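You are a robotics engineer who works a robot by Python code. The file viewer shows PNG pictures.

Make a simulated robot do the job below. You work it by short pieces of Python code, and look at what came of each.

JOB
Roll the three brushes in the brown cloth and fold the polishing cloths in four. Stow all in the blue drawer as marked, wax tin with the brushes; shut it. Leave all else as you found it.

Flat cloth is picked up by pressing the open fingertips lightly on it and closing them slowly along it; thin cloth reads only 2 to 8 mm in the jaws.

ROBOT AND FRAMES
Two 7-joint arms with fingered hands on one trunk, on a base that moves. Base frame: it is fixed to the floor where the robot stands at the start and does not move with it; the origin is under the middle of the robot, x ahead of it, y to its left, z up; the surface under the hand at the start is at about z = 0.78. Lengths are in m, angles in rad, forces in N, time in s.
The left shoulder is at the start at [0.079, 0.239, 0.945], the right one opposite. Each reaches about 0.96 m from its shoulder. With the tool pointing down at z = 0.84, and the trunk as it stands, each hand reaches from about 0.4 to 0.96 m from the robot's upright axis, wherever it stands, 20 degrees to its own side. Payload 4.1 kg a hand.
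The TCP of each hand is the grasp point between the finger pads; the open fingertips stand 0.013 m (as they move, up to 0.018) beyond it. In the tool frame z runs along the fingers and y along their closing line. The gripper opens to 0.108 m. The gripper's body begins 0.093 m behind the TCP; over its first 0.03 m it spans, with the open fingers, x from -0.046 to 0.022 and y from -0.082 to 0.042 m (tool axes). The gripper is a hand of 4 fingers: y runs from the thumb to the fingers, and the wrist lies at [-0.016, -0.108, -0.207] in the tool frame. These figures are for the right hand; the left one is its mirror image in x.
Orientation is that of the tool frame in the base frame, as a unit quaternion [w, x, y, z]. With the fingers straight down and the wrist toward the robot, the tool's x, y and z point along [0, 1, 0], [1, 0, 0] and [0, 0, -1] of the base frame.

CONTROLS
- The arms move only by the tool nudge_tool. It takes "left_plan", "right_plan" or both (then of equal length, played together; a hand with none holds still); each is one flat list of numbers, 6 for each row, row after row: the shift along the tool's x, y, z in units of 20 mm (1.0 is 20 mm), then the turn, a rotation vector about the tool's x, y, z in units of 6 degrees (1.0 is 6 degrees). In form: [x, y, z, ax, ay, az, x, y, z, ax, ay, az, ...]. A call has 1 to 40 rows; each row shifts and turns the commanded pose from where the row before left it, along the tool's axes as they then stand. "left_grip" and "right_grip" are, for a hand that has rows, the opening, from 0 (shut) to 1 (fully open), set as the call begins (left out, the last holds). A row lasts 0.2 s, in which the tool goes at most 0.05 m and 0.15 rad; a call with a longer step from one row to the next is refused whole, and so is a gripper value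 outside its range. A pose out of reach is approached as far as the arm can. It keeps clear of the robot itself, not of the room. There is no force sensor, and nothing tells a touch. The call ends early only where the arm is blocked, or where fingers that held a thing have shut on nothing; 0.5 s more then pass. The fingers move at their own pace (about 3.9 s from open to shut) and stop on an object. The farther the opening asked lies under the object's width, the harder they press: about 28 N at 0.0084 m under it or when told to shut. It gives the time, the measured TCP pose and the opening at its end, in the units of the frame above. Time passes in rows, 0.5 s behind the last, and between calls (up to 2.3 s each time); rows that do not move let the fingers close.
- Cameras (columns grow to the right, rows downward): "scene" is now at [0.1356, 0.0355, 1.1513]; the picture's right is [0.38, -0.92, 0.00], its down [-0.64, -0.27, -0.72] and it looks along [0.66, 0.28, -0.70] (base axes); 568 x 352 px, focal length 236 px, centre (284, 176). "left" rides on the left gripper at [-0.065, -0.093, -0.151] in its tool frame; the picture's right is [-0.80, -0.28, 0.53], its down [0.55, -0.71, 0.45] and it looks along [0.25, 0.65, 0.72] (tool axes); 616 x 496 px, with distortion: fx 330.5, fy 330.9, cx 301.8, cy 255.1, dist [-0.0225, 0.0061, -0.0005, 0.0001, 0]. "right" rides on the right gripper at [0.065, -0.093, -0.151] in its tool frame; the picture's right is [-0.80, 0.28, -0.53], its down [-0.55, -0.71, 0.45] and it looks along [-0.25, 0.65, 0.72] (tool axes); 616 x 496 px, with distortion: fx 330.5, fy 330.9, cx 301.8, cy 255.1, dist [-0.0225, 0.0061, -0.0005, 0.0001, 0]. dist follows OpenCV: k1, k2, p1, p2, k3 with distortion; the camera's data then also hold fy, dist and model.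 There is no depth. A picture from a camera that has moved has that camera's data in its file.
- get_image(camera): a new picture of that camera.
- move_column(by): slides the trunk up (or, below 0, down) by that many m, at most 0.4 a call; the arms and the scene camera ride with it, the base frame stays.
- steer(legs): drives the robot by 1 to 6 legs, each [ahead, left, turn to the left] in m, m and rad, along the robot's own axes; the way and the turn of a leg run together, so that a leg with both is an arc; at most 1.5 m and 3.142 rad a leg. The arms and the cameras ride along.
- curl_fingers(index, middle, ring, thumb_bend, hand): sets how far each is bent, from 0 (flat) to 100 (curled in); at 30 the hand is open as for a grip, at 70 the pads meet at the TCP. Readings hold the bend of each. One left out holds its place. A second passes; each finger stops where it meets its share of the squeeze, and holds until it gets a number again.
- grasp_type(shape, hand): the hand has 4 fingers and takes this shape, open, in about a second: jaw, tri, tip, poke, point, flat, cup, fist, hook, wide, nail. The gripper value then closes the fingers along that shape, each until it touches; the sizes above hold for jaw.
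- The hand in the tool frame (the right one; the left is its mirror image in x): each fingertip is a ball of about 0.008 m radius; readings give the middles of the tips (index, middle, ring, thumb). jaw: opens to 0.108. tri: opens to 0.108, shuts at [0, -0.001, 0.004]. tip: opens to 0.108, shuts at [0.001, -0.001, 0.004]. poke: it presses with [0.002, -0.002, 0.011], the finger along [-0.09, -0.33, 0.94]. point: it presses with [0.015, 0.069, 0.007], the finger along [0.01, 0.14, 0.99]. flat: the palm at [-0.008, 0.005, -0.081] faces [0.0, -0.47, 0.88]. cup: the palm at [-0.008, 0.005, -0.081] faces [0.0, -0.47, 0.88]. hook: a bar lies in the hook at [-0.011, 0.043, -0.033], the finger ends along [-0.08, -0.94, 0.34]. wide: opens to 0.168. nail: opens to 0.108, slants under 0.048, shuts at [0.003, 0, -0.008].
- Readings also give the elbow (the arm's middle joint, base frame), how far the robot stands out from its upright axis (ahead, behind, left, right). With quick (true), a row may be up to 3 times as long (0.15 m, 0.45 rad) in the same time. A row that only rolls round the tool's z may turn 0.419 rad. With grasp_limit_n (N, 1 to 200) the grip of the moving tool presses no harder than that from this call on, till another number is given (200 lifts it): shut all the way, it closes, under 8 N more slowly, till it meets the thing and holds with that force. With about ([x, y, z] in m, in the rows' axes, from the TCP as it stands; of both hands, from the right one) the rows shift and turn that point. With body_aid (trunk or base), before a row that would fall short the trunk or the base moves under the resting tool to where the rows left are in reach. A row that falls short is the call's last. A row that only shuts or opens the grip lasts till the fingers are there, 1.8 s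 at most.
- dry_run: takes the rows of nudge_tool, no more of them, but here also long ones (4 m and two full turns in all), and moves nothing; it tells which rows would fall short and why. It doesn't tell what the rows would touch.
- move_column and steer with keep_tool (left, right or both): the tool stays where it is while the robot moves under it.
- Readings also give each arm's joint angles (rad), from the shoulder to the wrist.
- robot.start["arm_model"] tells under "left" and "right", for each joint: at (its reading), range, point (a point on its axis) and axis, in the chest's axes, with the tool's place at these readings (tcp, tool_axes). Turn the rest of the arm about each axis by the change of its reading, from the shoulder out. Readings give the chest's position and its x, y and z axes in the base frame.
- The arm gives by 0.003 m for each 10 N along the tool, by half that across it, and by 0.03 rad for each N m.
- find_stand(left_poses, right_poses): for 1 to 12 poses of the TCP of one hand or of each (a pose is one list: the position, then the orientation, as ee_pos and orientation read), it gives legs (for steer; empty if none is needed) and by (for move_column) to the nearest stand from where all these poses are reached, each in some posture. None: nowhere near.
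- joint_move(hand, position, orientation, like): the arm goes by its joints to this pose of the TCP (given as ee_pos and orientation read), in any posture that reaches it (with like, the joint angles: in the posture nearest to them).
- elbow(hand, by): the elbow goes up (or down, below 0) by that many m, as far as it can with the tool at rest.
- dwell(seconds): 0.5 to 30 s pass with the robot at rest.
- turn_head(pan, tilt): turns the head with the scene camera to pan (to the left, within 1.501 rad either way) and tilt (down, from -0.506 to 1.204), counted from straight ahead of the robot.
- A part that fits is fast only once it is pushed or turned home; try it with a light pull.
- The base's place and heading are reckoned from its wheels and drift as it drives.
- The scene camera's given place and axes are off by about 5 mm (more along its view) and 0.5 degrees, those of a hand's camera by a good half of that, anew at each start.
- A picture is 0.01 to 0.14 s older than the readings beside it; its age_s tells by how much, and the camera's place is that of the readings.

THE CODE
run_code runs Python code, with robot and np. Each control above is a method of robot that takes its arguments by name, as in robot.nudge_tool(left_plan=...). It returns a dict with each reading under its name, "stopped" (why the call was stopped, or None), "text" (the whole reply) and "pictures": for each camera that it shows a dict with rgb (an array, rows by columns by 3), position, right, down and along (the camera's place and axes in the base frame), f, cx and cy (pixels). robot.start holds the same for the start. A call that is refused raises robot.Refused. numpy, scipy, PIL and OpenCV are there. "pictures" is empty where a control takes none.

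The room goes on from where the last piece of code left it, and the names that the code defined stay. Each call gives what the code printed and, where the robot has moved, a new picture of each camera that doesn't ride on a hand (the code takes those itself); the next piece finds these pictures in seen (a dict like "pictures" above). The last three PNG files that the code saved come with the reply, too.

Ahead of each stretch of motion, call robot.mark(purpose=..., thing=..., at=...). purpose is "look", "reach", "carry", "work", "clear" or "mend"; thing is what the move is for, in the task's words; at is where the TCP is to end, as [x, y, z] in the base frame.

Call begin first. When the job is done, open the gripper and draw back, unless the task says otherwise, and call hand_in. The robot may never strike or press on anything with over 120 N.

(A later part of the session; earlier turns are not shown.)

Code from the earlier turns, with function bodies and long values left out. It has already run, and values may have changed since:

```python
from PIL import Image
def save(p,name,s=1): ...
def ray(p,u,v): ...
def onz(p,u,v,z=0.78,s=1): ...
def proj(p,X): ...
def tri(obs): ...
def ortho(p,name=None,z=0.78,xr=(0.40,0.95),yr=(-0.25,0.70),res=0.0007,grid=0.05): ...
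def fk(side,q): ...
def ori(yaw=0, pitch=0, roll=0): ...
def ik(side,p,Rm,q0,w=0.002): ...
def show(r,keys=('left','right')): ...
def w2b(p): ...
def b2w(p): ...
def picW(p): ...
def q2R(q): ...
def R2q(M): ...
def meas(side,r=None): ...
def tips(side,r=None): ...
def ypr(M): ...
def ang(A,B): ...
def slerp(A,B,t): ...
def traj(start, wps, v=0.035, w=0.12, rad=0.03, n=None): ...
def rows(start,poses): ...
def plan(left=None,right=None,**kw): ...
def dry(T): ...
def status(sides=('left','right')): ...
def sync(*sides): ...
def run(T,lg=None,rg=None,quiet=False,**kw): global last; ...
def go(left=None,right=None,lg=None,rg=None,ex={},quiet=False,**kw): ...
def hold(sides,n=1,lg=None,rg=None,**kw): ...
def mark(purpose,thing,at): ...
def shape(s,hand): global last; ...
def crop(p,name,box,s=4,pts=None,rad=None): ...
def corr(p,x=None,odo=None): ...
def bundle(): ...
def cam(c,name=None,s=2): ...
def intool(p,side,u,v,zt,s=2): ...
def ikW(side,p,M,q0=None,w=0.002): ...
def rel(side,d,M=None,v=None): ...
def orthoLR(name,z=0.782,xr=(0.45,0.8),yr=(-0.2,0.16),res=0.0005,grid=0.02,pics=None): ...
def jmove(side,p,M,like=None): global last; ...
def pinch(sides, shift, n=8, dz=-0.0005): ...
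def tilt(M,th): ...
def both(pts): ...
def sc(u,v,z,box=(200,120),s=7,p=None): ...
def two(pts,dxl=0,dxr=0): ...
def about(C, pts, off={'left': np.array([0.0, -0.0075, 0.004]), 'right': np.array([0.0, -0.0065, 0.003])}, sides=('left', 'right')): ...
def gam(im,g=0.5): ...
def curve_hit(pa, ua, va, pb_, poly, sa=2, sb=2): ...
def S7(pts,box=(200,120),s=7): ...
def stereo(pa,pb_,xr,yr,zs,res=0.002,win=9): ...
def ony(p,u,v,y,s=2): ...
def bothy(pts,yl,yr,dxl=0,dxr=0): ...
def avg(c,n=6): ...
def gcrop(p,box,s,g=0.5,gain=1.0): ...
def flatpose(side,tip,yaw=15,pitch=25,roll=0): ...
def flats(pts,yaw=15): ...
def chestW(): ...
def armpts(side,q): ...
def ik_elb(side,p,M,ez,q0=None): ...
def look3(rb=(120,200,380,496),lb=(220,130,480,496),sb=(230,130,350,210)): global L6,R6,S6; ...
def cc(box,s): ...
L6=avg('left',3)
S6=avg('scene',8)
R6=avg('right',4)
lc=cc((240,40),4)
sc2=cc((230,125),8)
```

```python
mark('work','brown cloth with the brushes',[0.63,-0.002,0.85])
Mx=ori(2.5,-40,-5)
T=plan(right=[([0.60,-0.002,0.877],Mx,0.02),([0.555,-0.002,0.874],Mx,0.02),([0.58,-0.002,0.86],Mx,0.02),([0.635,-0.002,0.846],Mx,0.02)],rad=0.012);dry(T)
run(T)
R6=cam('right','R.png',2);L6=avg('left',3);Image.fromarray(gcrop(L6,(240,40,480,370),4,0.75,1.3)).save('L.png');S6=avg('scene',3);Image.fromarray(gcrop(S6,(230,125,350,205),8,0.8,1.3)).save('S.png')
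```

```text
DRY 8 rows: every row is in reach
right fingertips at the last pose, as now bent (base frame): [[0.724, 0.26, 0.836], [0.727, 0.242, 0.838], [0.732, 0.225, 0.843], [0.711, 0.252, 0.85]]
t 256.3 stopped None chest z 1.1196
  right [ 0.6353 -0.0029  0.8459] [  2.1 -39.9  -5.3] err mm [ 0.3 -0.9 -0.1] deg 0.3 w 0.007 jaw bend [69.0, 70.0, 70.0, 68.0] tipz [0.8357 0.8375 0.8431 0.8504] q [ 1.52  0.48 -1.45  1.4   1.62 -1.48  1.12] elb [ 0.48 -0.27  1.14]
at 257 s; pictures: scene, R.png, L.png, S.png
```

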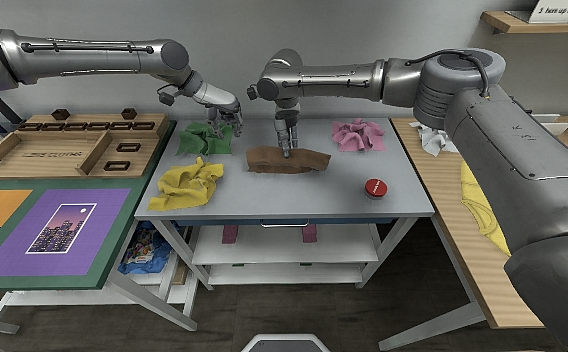

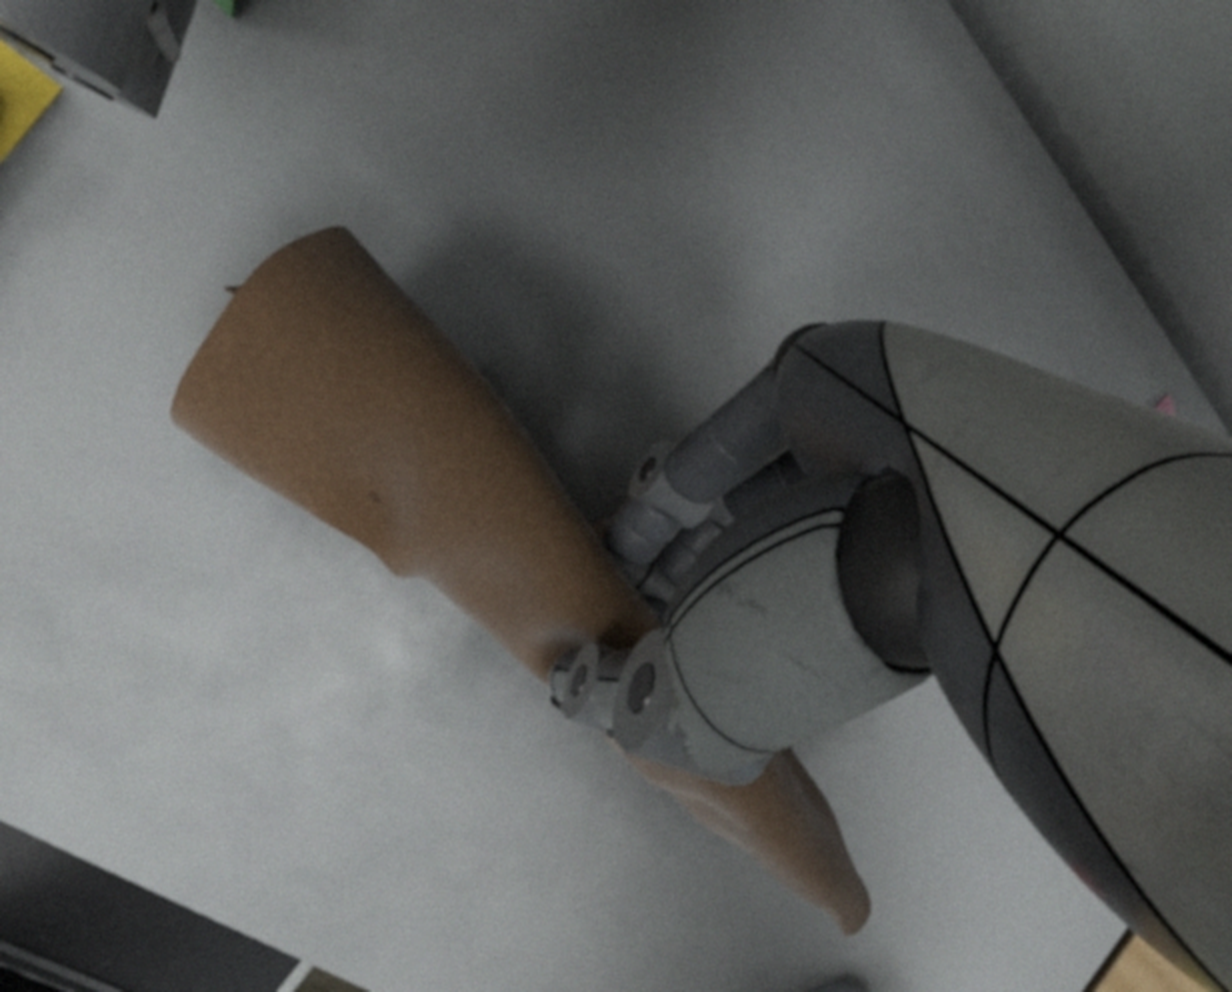

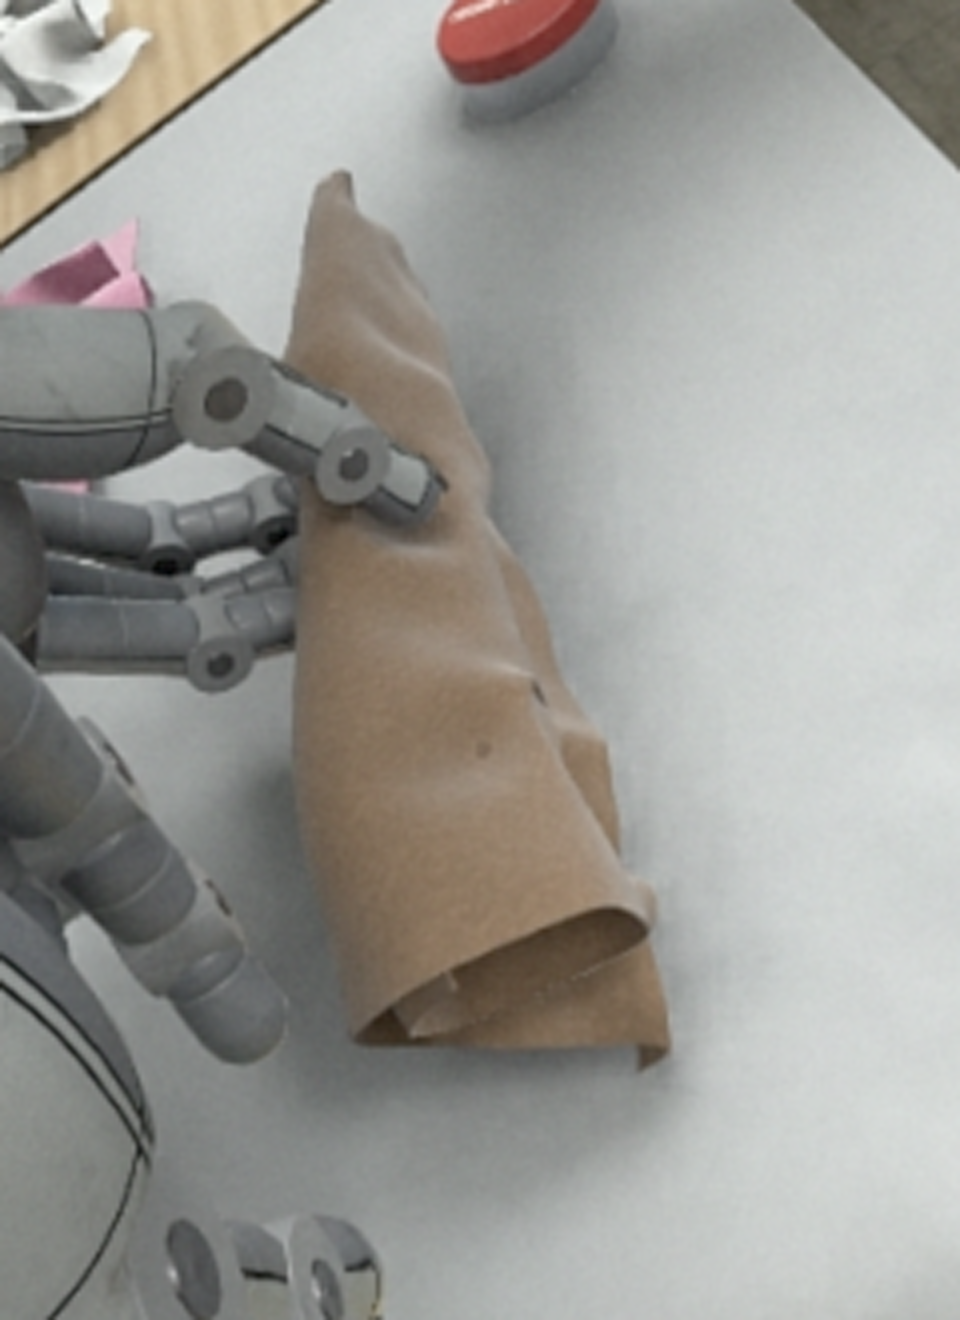

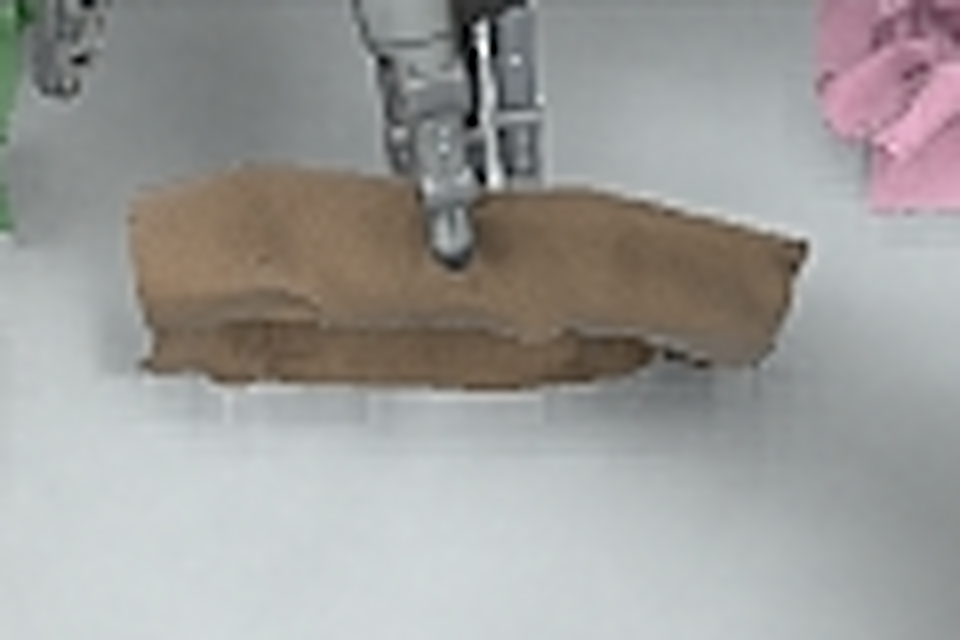

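```python
mark('work','brown cloth with the brushes',[0.675,-0.002,0.811])
T=plan(right=[([0.662,-0.002,0.826],ori(2.5,-30,-3),0.012),([0.688,-0.002,0.813],ori(2.5,-12,-2),0.01),([0.682,-0.002,0.810],ori(2.5,22,-2),0.01)],rad=0.008,w=0.12)
run(T)
print(tips('right').round(4))
R6=cam('right','R.png',2);L6=avg('left',3);Image.fromarray(gcrop(L6,(200,80,440,390),4,0.75,1.3)).save('L.png');S6=avg('scene',3);Image.fromarray(gcrop(S6,(230,125,350,205),8,0.8,1.3)).save('S.png')
```

```text
t 259.3 stopped None chest z 1.1224
  right [ 0.6827 -0.0033  0.811 ] [ 2.6 22.1 -2.4] err mm [ 0.7 -1.3  1. ] deg 0.4 w 0.0067 jaw bend [69.0, 70.0, 70.0, 68.0] tipz [0.8104 0.8111 0.815  0.8053] q [ 1.31  0.6  -1.73  1.87  0.18 -1.38  1.94] elb [ 0.45 -0.34  1.07]
[[ 0.6933  0.0049  0.8104]
 [ 0.6932 -0.0125  0.8111]
 [ 0.6901 -0.0302  0.815 ]
 [ 0.6758 -0.0034  0.8053]]
at 260 s; pictures: scene, R.png, L.png, S.png
```

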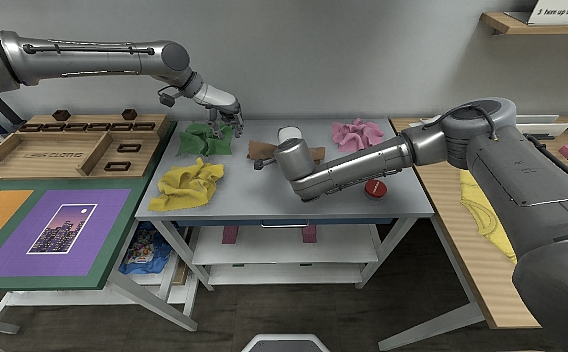

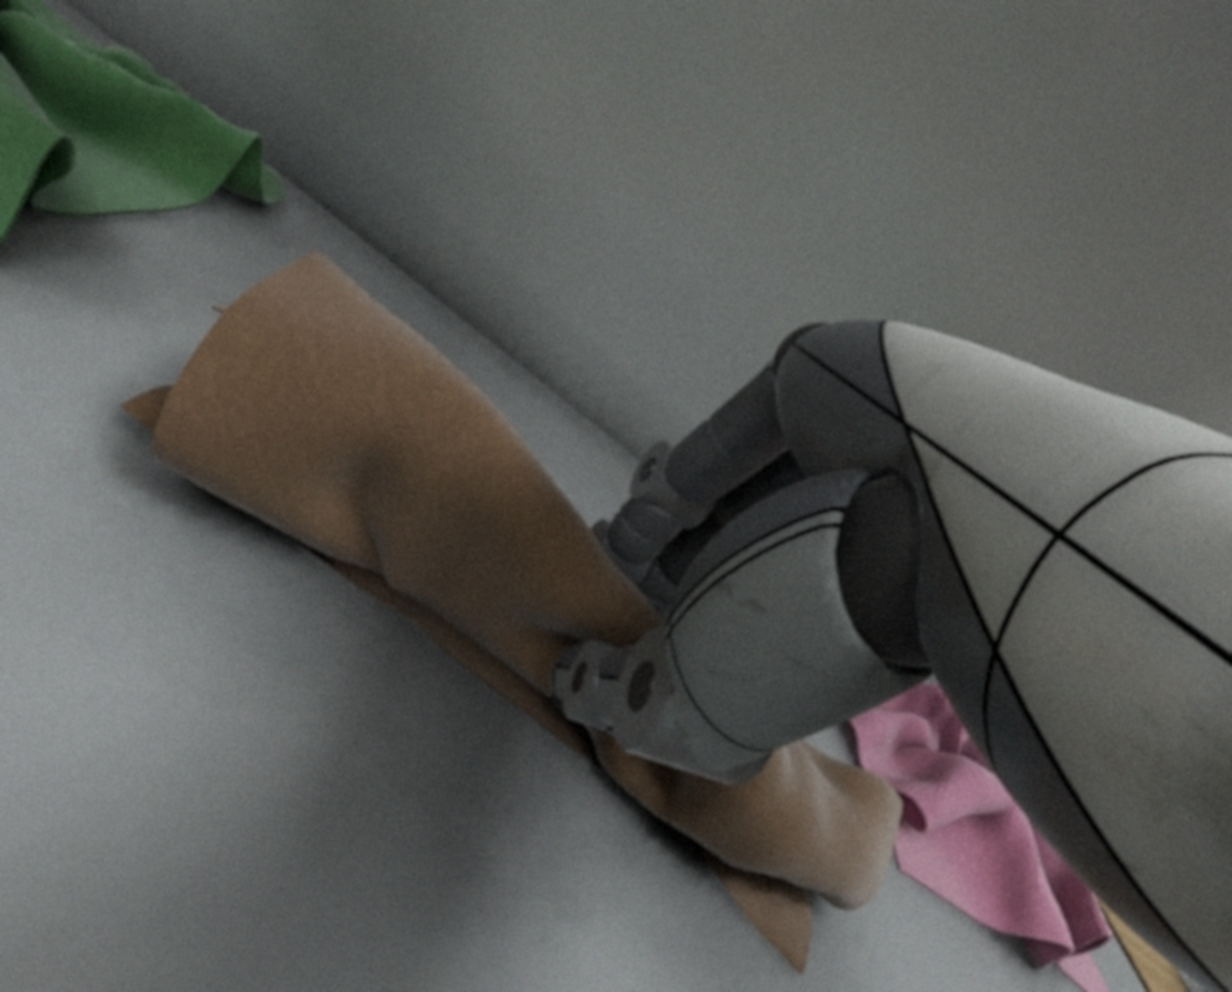

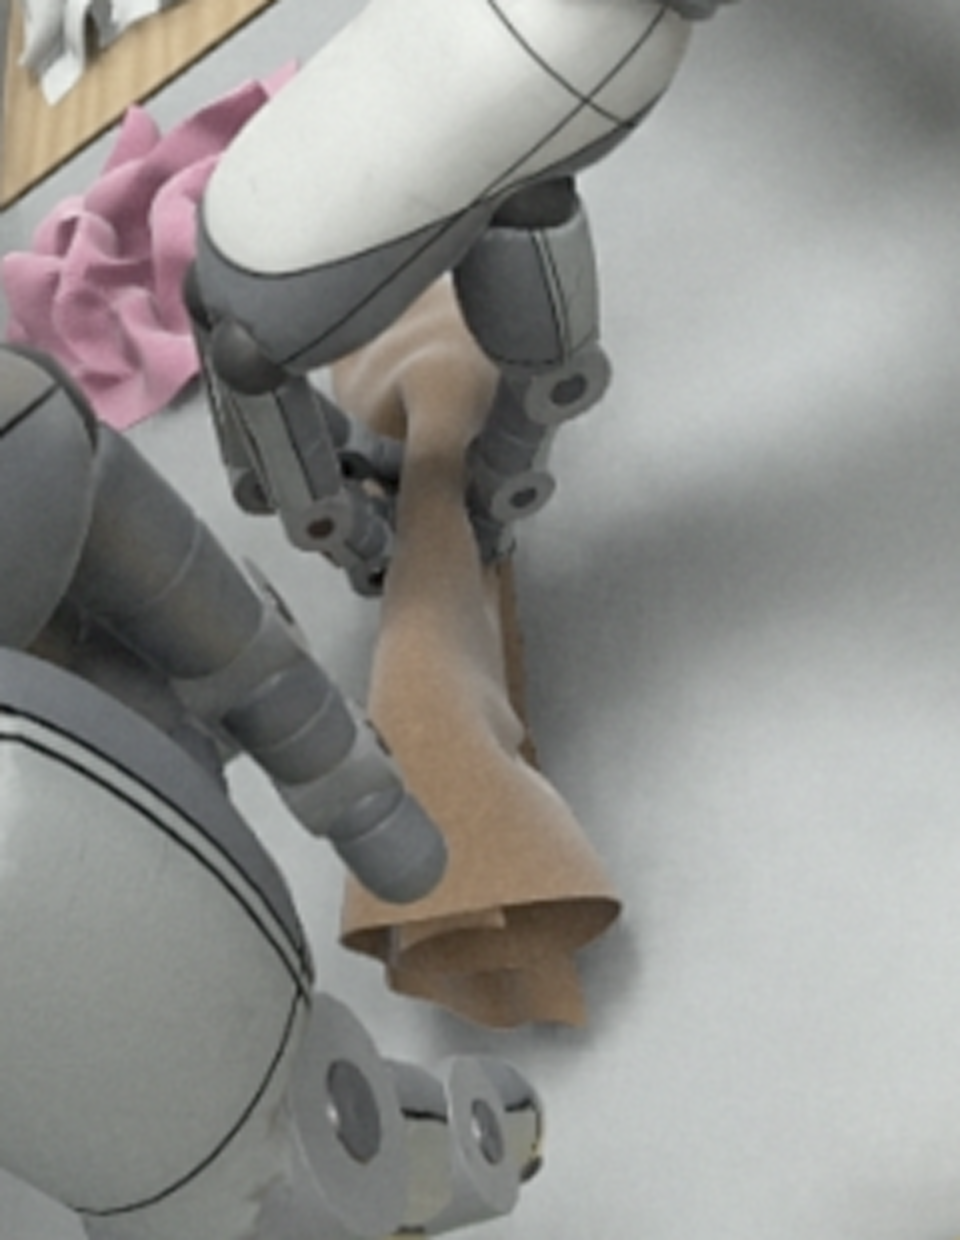

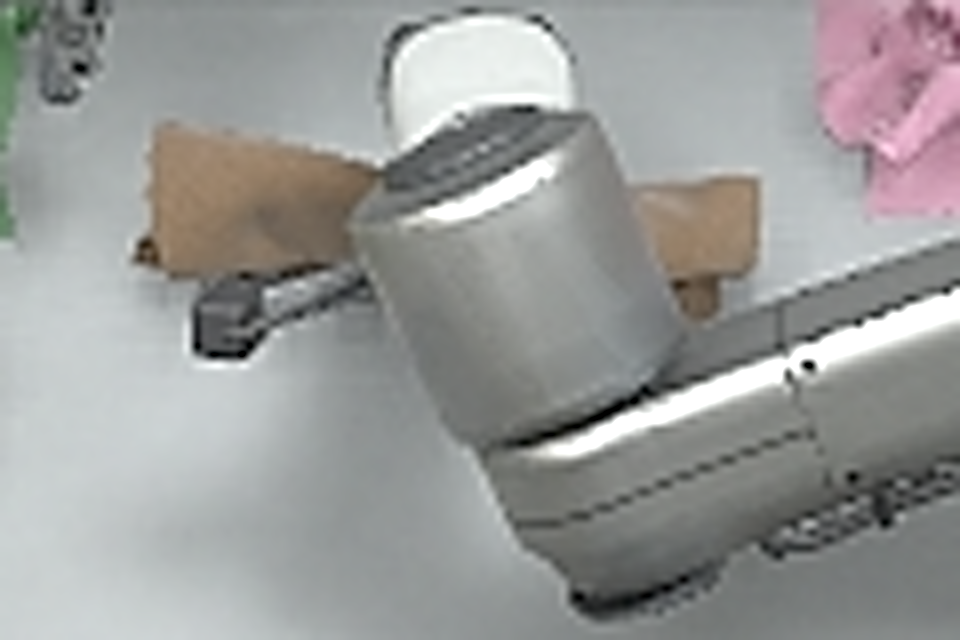

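```python
mark('clear','brown cloth with the brushes',[0.58,-0.03,0.90])
hold(['right'],6,rg=0.48,quiet=True,grasp_limit_n=200)
run(plan(right=[([0.675,-0.002,0.86],ori(2.5,15,0),0.015),([0.57,-0.09,0.91],ori(20,5,8),0.035)],rad=0.03))
R6=avg('right',3);L6=avg('left',3);S6=avg('scene',3)
Image.fromarray(gcrop(R6,(60,60,450,420),3,0.75,1.3)).save('R.png');Image.fromarray(gcrop(L6,(200,80,440,390),4,0.75,1.3)).save('L.png');Image.fromarray(gcrop(S6,(140,110,350,220),6,0.8,1.3)).save('S.png')
```

```text
t 263.8 stopped None chest z 1.1236
  right [ 0.5696 -0.0912  0.9103] [19.9  5.3  7.7] err mm [-0.4 -1.2  0.3] deg 0.4 w 0.0506 jaw bend [51.0, 51.0, 51.0, 53.0] tipz [0.9107 0.9082 0.91   0.9038] q [ 1.4   1.14 -1.6   2.36  0.6  -0.96  1.59] elb [ 0.37 -0.5   1.17]
at 264 s; pictures: scene, R.png, L.png, S.png
```

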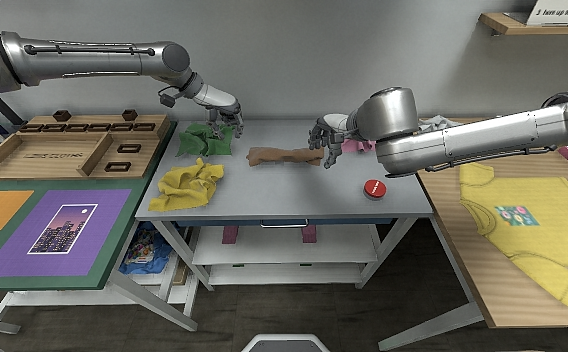

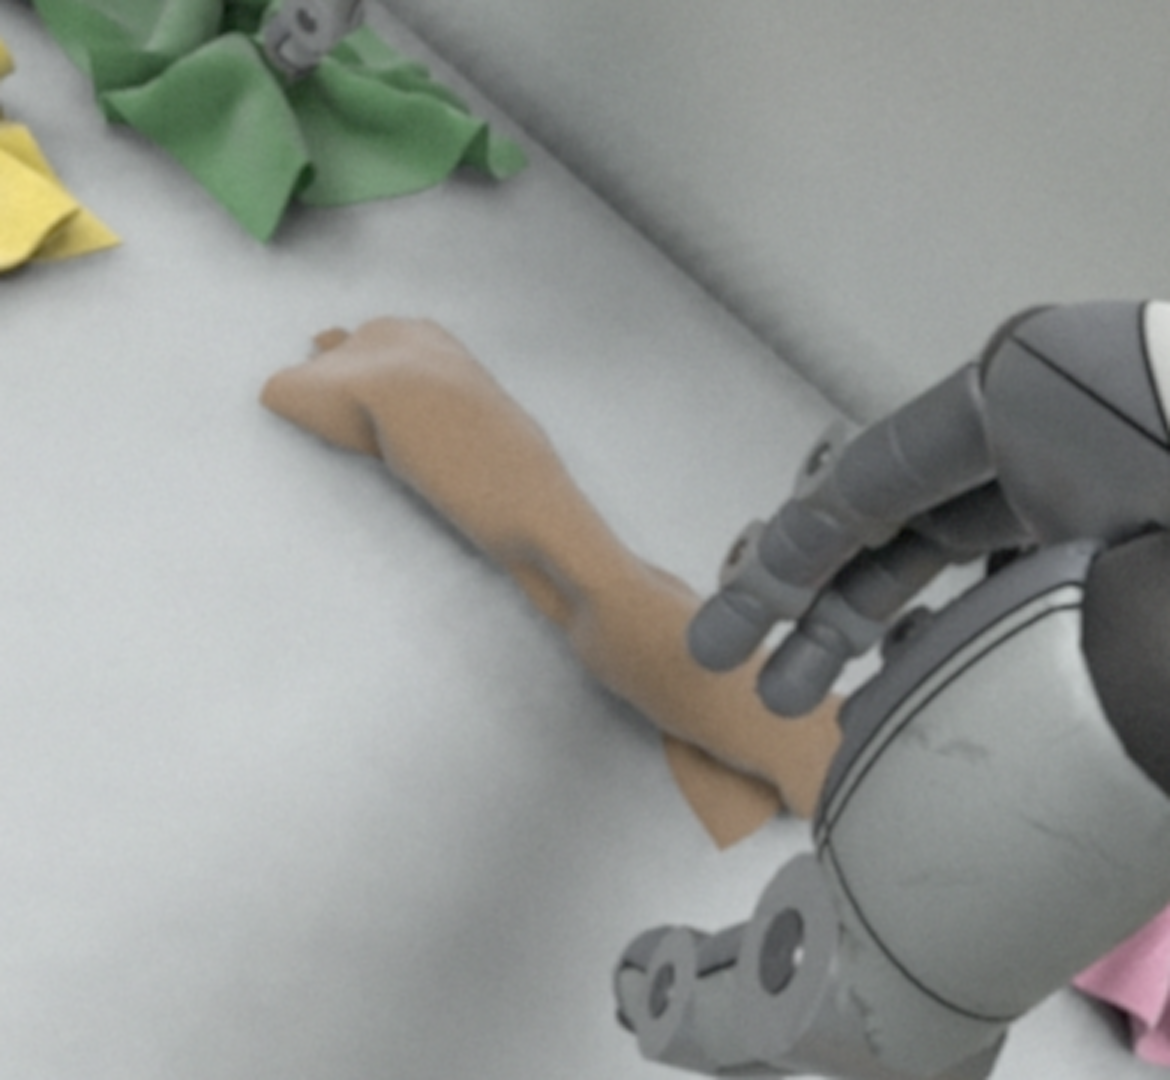

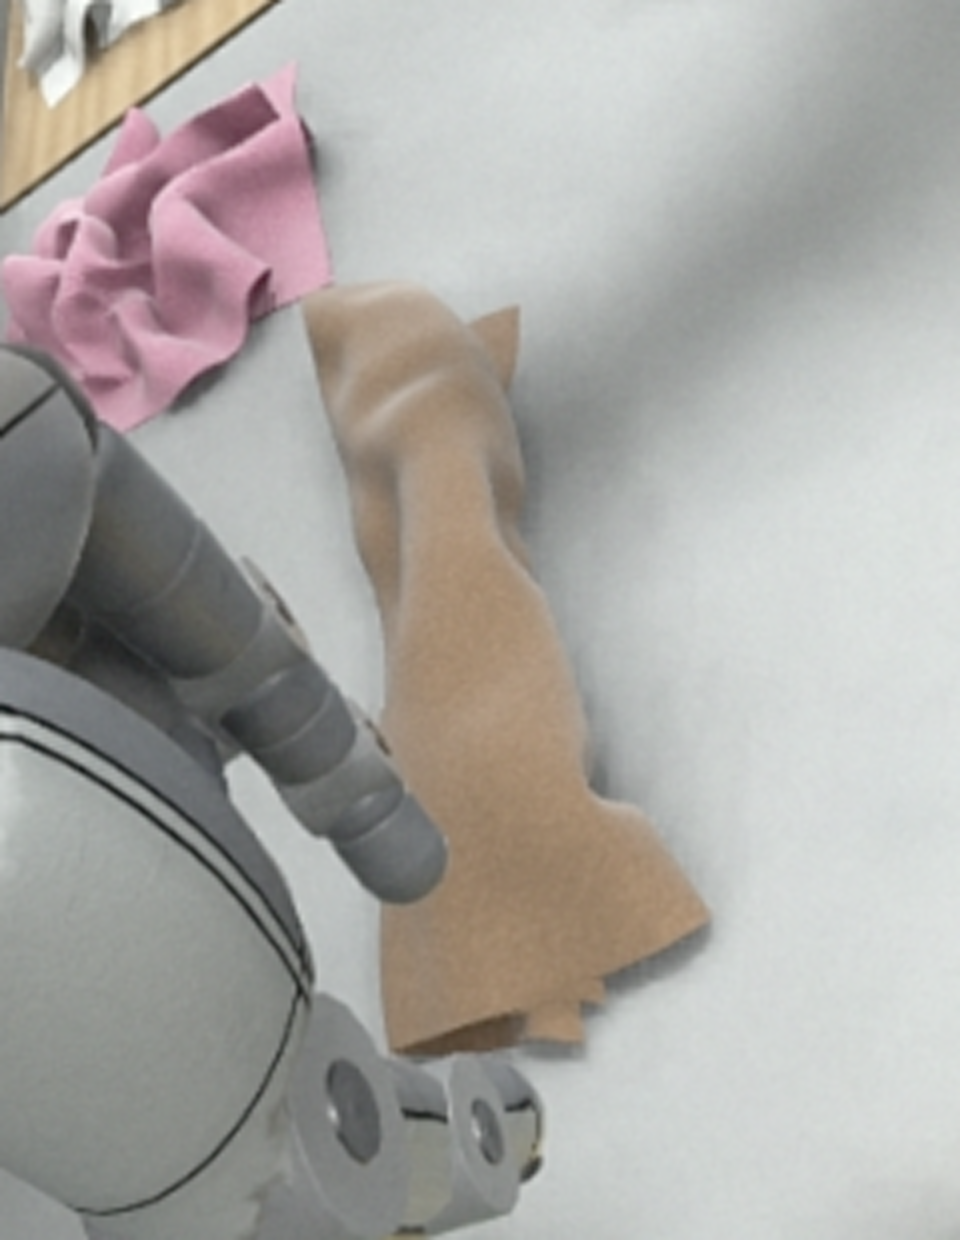

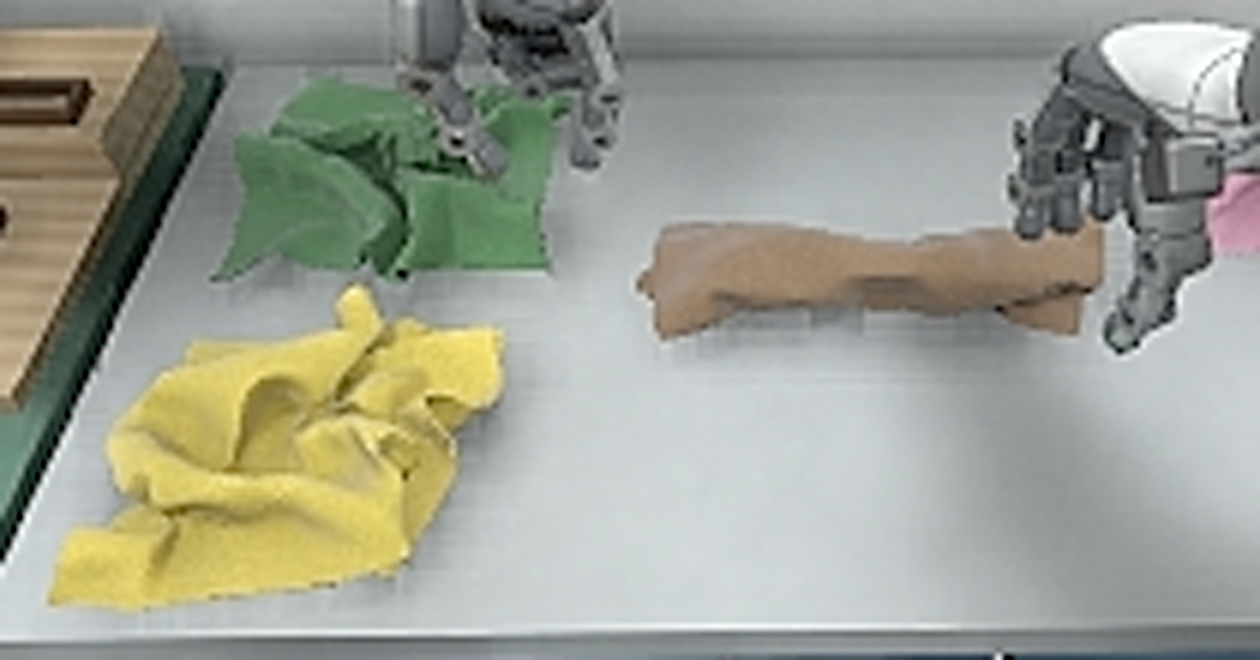

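```python
shape('tip','right')
mark('reach','yellow polishing cloth',[0.50,0.36,0.88])
T=plan(left=[([0.51,0.37,0.885],ori(-75,0),0.035)],right=[([0.53,0.15,0.885],ori(75,0),0.035)],w=0.12,n=13);dry(T)
run(T,lg=0.385,rg=0.385)
R6=avg('right',3);L6=avg('left',3);S6=avg('scene',3)
Image.fromarray(gcrop(R6,(0,0,616,496),2,0.8,1.2)).save('R.png');Image.fromarray(gcrop(L6,(0,0,616,496),2,0.8,1.2)).save('L.png')
orthoLR('O.png',z=0.785,xr=(0.45,0.72),yr=(0.15,0.43),res=0.0004,grid=0.02)
```

```text
right tip 0.105 [30.0, 90.0, 92.0, 32.0] [[0.0001, 0.0627, 0.0033], [-0.011, -0.0038, -0.0472], [-0.0279, -0.008, -0.0555], [-0.0066, -0.0612, 0.0012]]
DRY 13 rows: every row is in reach
left fingertips at the last pose, as now bent (base frame): [[0.574, 0.592, 0.881], [0.574, 0.619, 0.936], [0.589, 0.629, 0.945], [0.56, 0.634, 0.882]]
right fingertips at the last pose, as now bent (base frame): [[0.615, 0.456, 0.881], [0.612, 0.389, 0.931], [0.629, 0.382, 0.939], [0.599, 0.334, 0.882]]
t 267.9 stopped None chest z 1.1221
  left [0.5122 0.3695 0.8845] [-75.1   0.3   0.3] err mm [ 2.2 -0.5 -0.5] deg 0.4 w 0.039 tip bend [54.0, 93.0, 95.0, 55.0] tipz [0.8798 0.9359 0.9446 0.882 ] q [ 1.41  1.66 -1.6   2.07  2.24 -0.76 -0.96] elb [0.2  0.59 1.23]
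  right [0.5312 0.1491 0.8846] [74.9 -0.2 -0.2] err mm [ 1.2 -0.9 -0.4] deg 0.4 w 0.0413 tip bend [55.0, 93.0, 95.0, 55.0] tipz [0.8807 0.936  0.9448 0.8813] q [ 1.77  0.55 -1.8   1.97  1.12 -0.49  0.78] elb [ 0.46 -0.27  1.23]
at 268 s; pictures: scene, R.png, L.png, O.png
```

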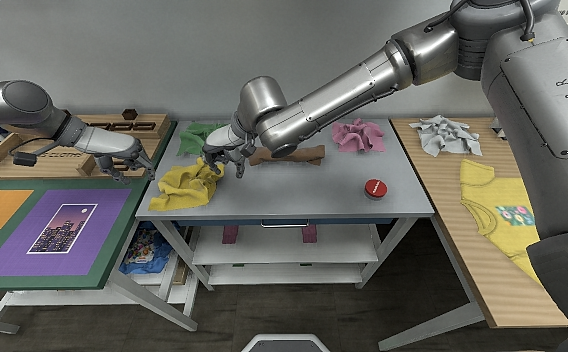

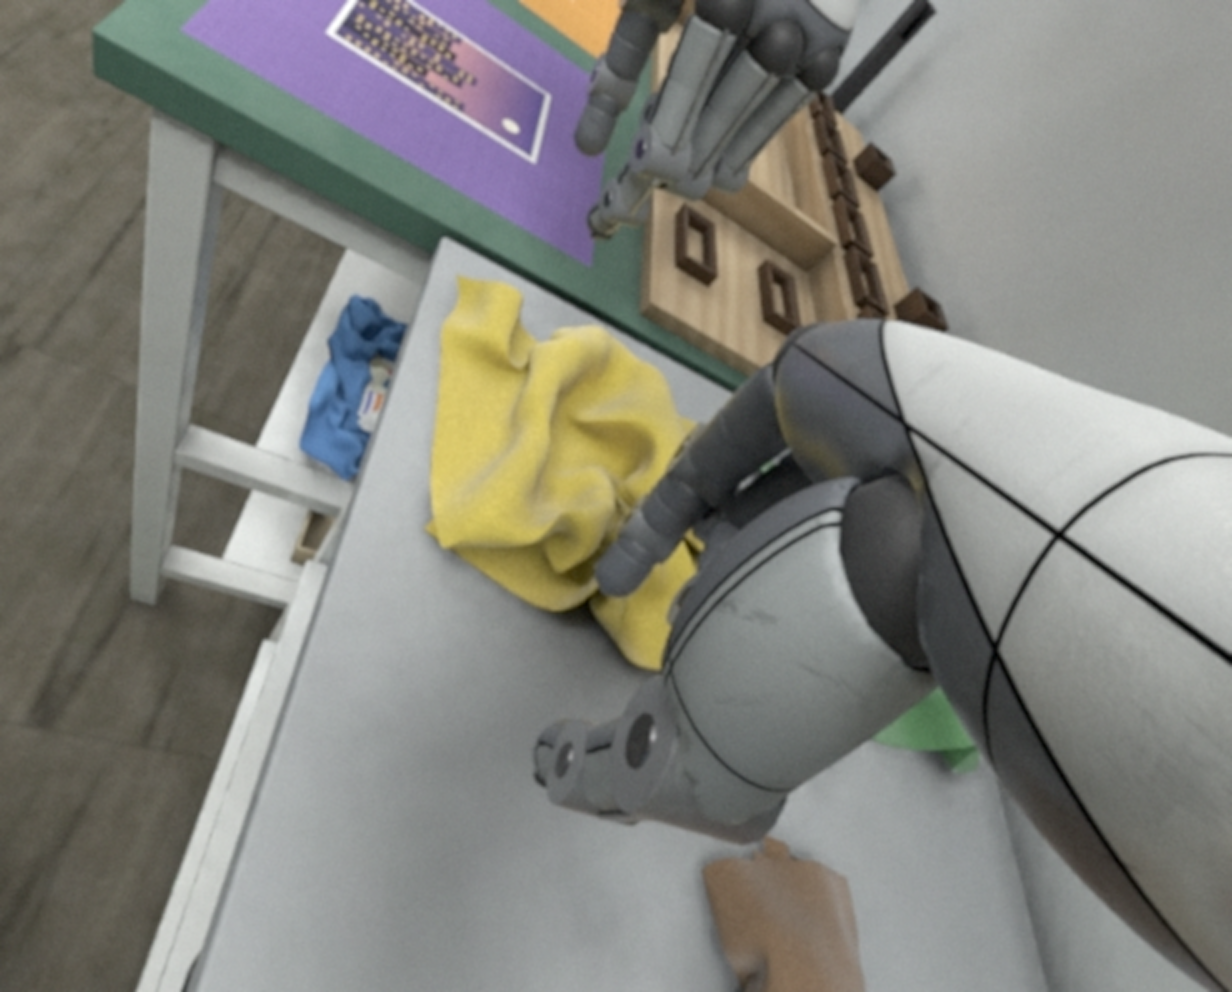

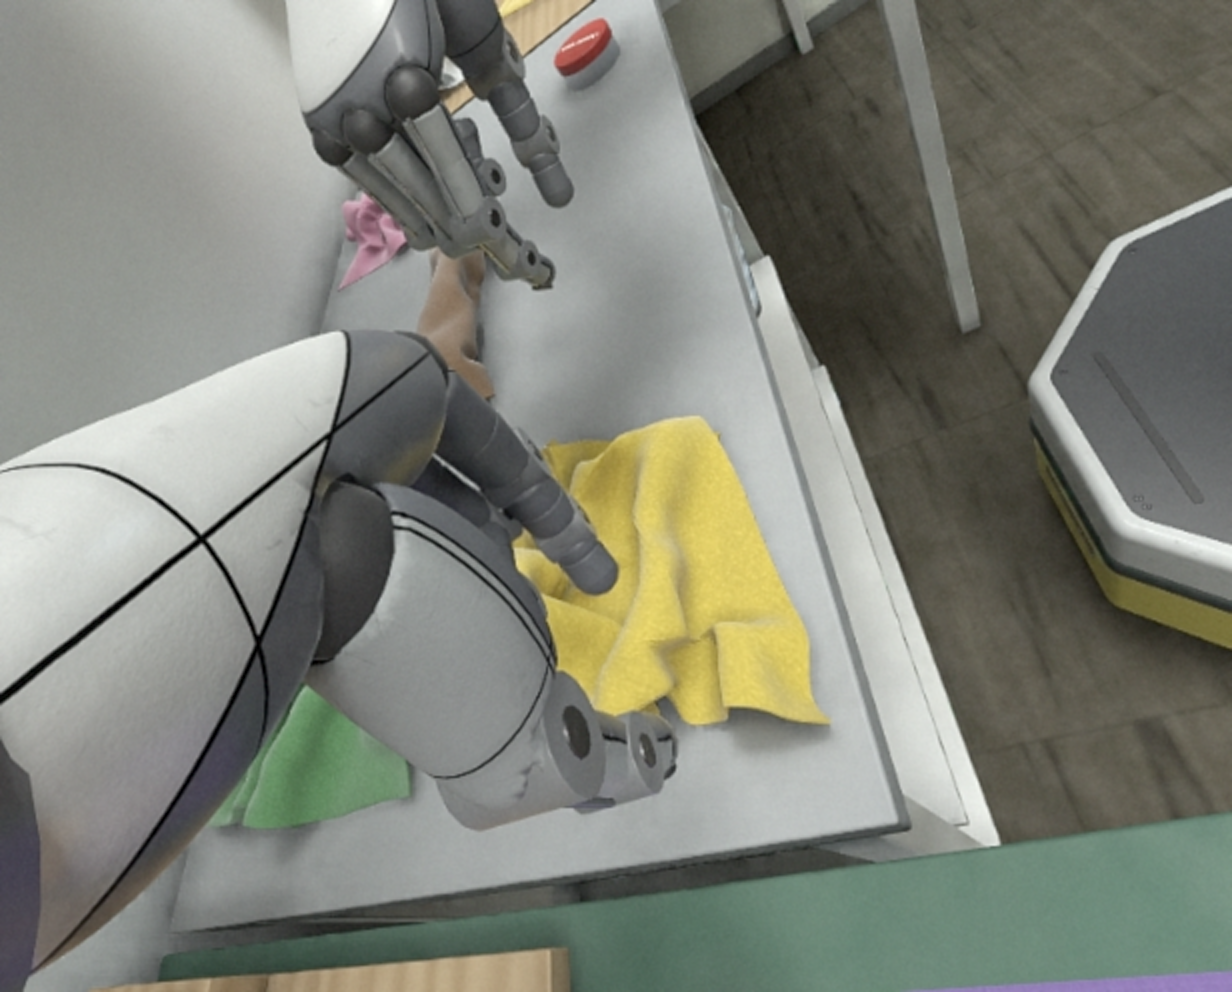

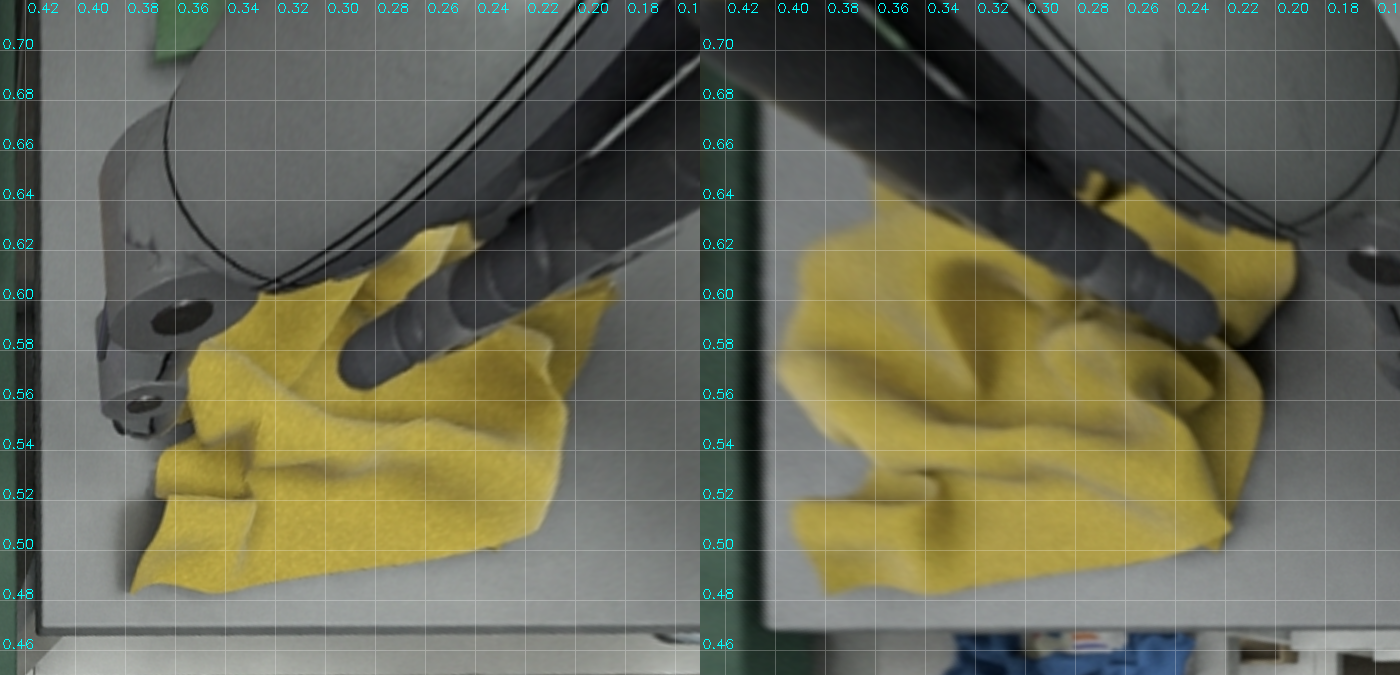

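```python
R6=avg('right',8);L6=avg('left',6)
Image.fromarray(gcrop(R6,(200,125,350,345),6,0.9,1.15)).save('R.png');Image.fromarray(gcrop(L6,(255,195,425,375),7,1.1,1.1)).save('L.png')
```

```text
at 268 s; pictures: R.png, L.png
```

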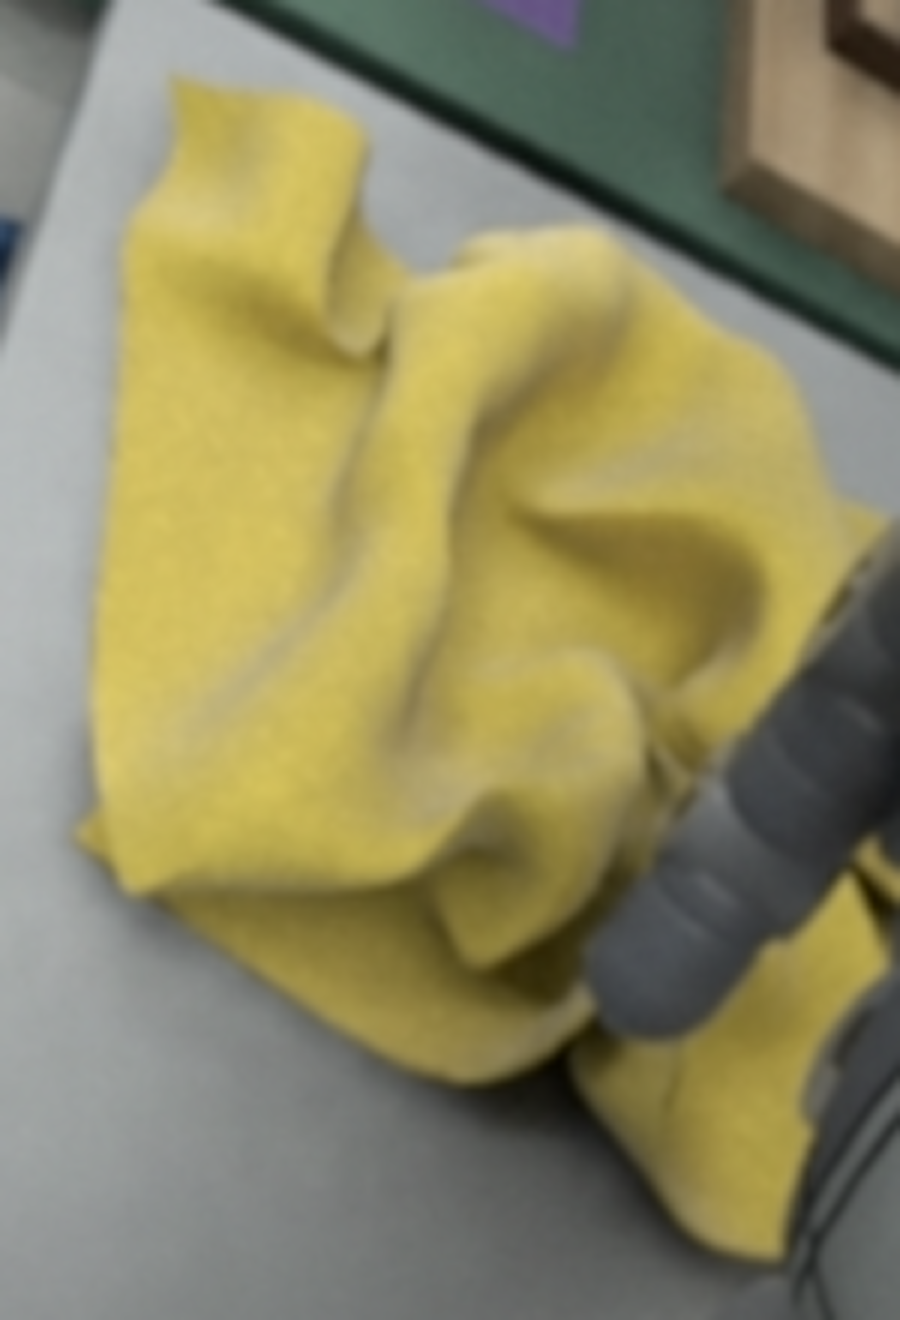

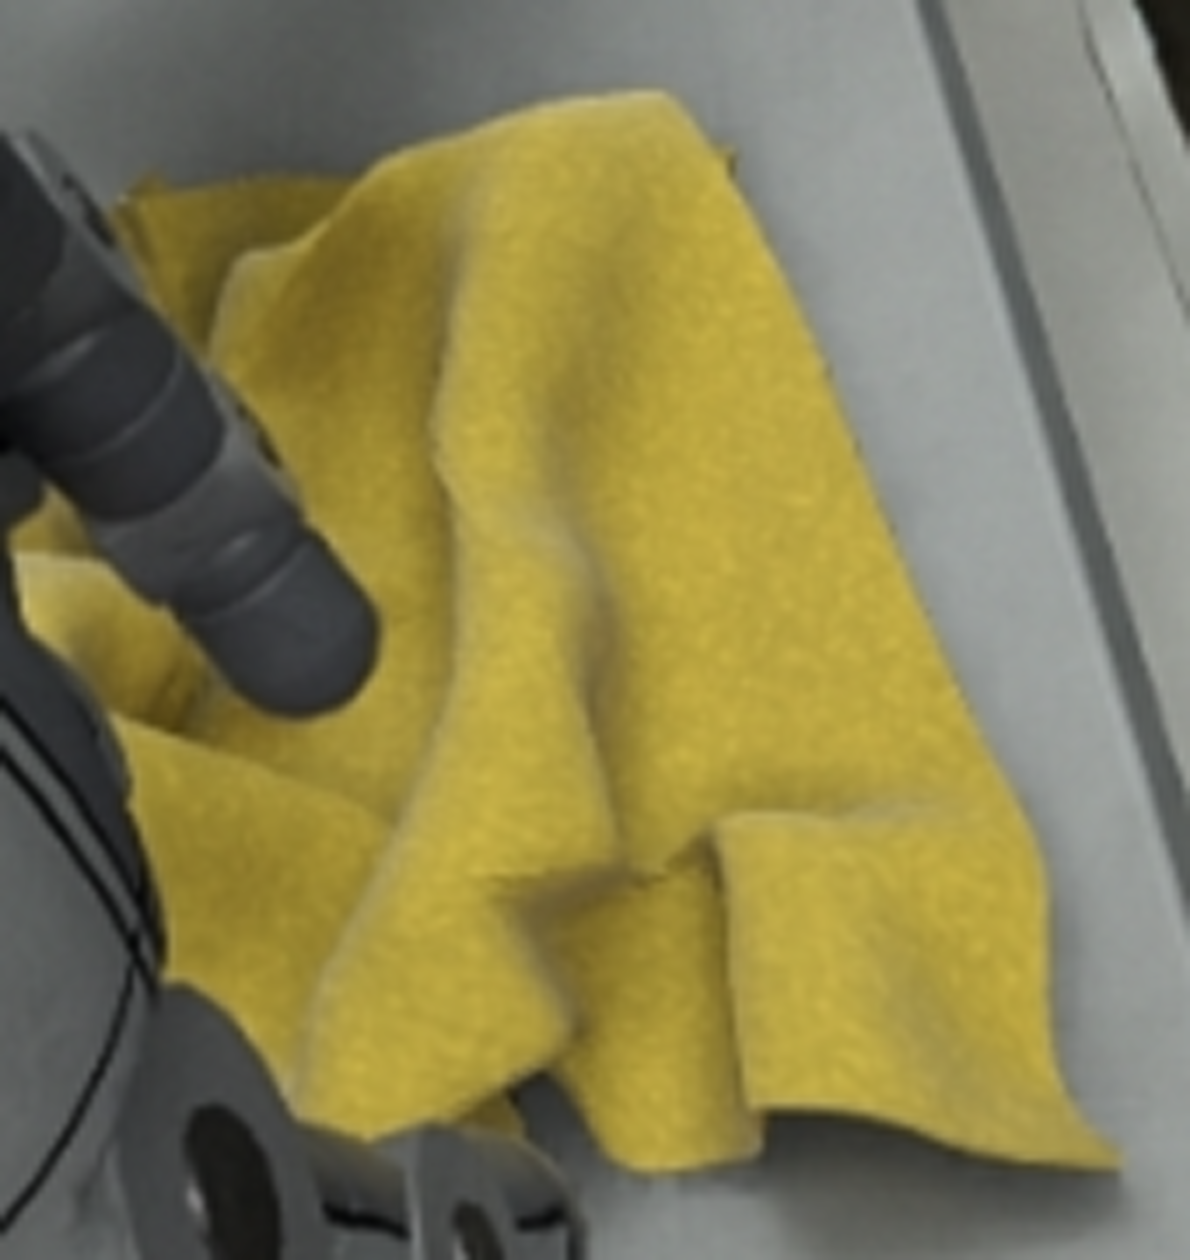

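```python
rc=cc((200,125),6);lc=cc((255,195),7)
print('NL',tri([(R6,*rc(172,75),1),(L6,*lc(1120,1165),1)]),'NR',tri([(R6,*rc(75,838),1),(L6,*lc(738,148),1)]),'nose',tri([(R6,*rc(135,893),1),(L6,*lc(668,92),1)]))
ML=ori(-88,2)
mark('reach','yellow polishing cloth',[0.495,0.345,0.792])
T=plan(left=[([0.494,0.346,0.812],ML,0.025),([0.494,0.346,0.7918],ML,0.007)],rad=0.004);run(T,lg=0.34)
print(tips('left')[[0,3]].round(4))
mark('work','yellow polishing cloth',[0.495,0.385,0.875])
pinch(['left'],0.0,n=7,dz=0)
run(plan(left=[rel('left',[0,0,0.03],None,0.012),([0.497,0.38,0.875],None,0.015)],rad=0.015))
R6=avg('right',4);L6=avg('left',3)
Image.fromarray(gcrop(R6,(160,60,400,380),4,0.9,1.15)).save('R.png');Image.fromarray(gcrop(L6,(200,120,480,440),4,1.0,1.1)).save('L.png')
```

```text
NL (array([0.4823, 0.3782, 0.7862]), [0.0003, 0.0003]) NR (array([0.5009, 0.2262, 0.7793]), [0.0001, 0.0001]) nose (array([0.5083, 0.2168, 0.7863]), [0.0011, 0.0011])
t 269.6 stopped None chest z 1.122
  left [0.496  0.3463 0.7937] [-88.    2.    0.1] err mm [2.  0.3 1.9] deg 0.1 w 0.0365 tip bend [56.0, 93.0, 95.0, 56.0] tipz [0.7907 0.8449 0.8534 0.7895] q [ 1.25  1.51 -1.61  2.    2.29 -0.73 -1.27] elb [0.25 0.59 1.19]
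[[0.4968 0.32   0.7907]
 [0.4972 0.3731 0.7895]]
t 273.9 stopped None chest z 1.1218
  left [0.4961 0.3465 0.7935] [-88.    2.1  -0. ] err mm [2.1 0.5 1.7] deg 0.1 w 0.0 tip bend [70.0, 100.0, 100.0, 70.0] tipz [0.7892 0.8567 0.8639 0.79  ] q [ 1.25  1.51 -1.61  2.    2.29 -0.73 -1.27] elb [0.25 0.59 1.19]
t 276.6 stopped None chest z 1.1218
  left [0.4986 0.38   0.8748] [-88.    2.1  -0. ] err mm [ 1.6  0.  -0.2] deg 0.1 w 0.0 tip bend [69.0, 97.0, 99.0, 69.0] tipz [0.8702 0.9322 0.9418 0.8716] q [ 1.32  1.64 -1.5   1.98  2.38 -0.93 -1.27] elb [0.21 0.59 1.22]
at 277 s; pictures: scene, R.png, L.png
```

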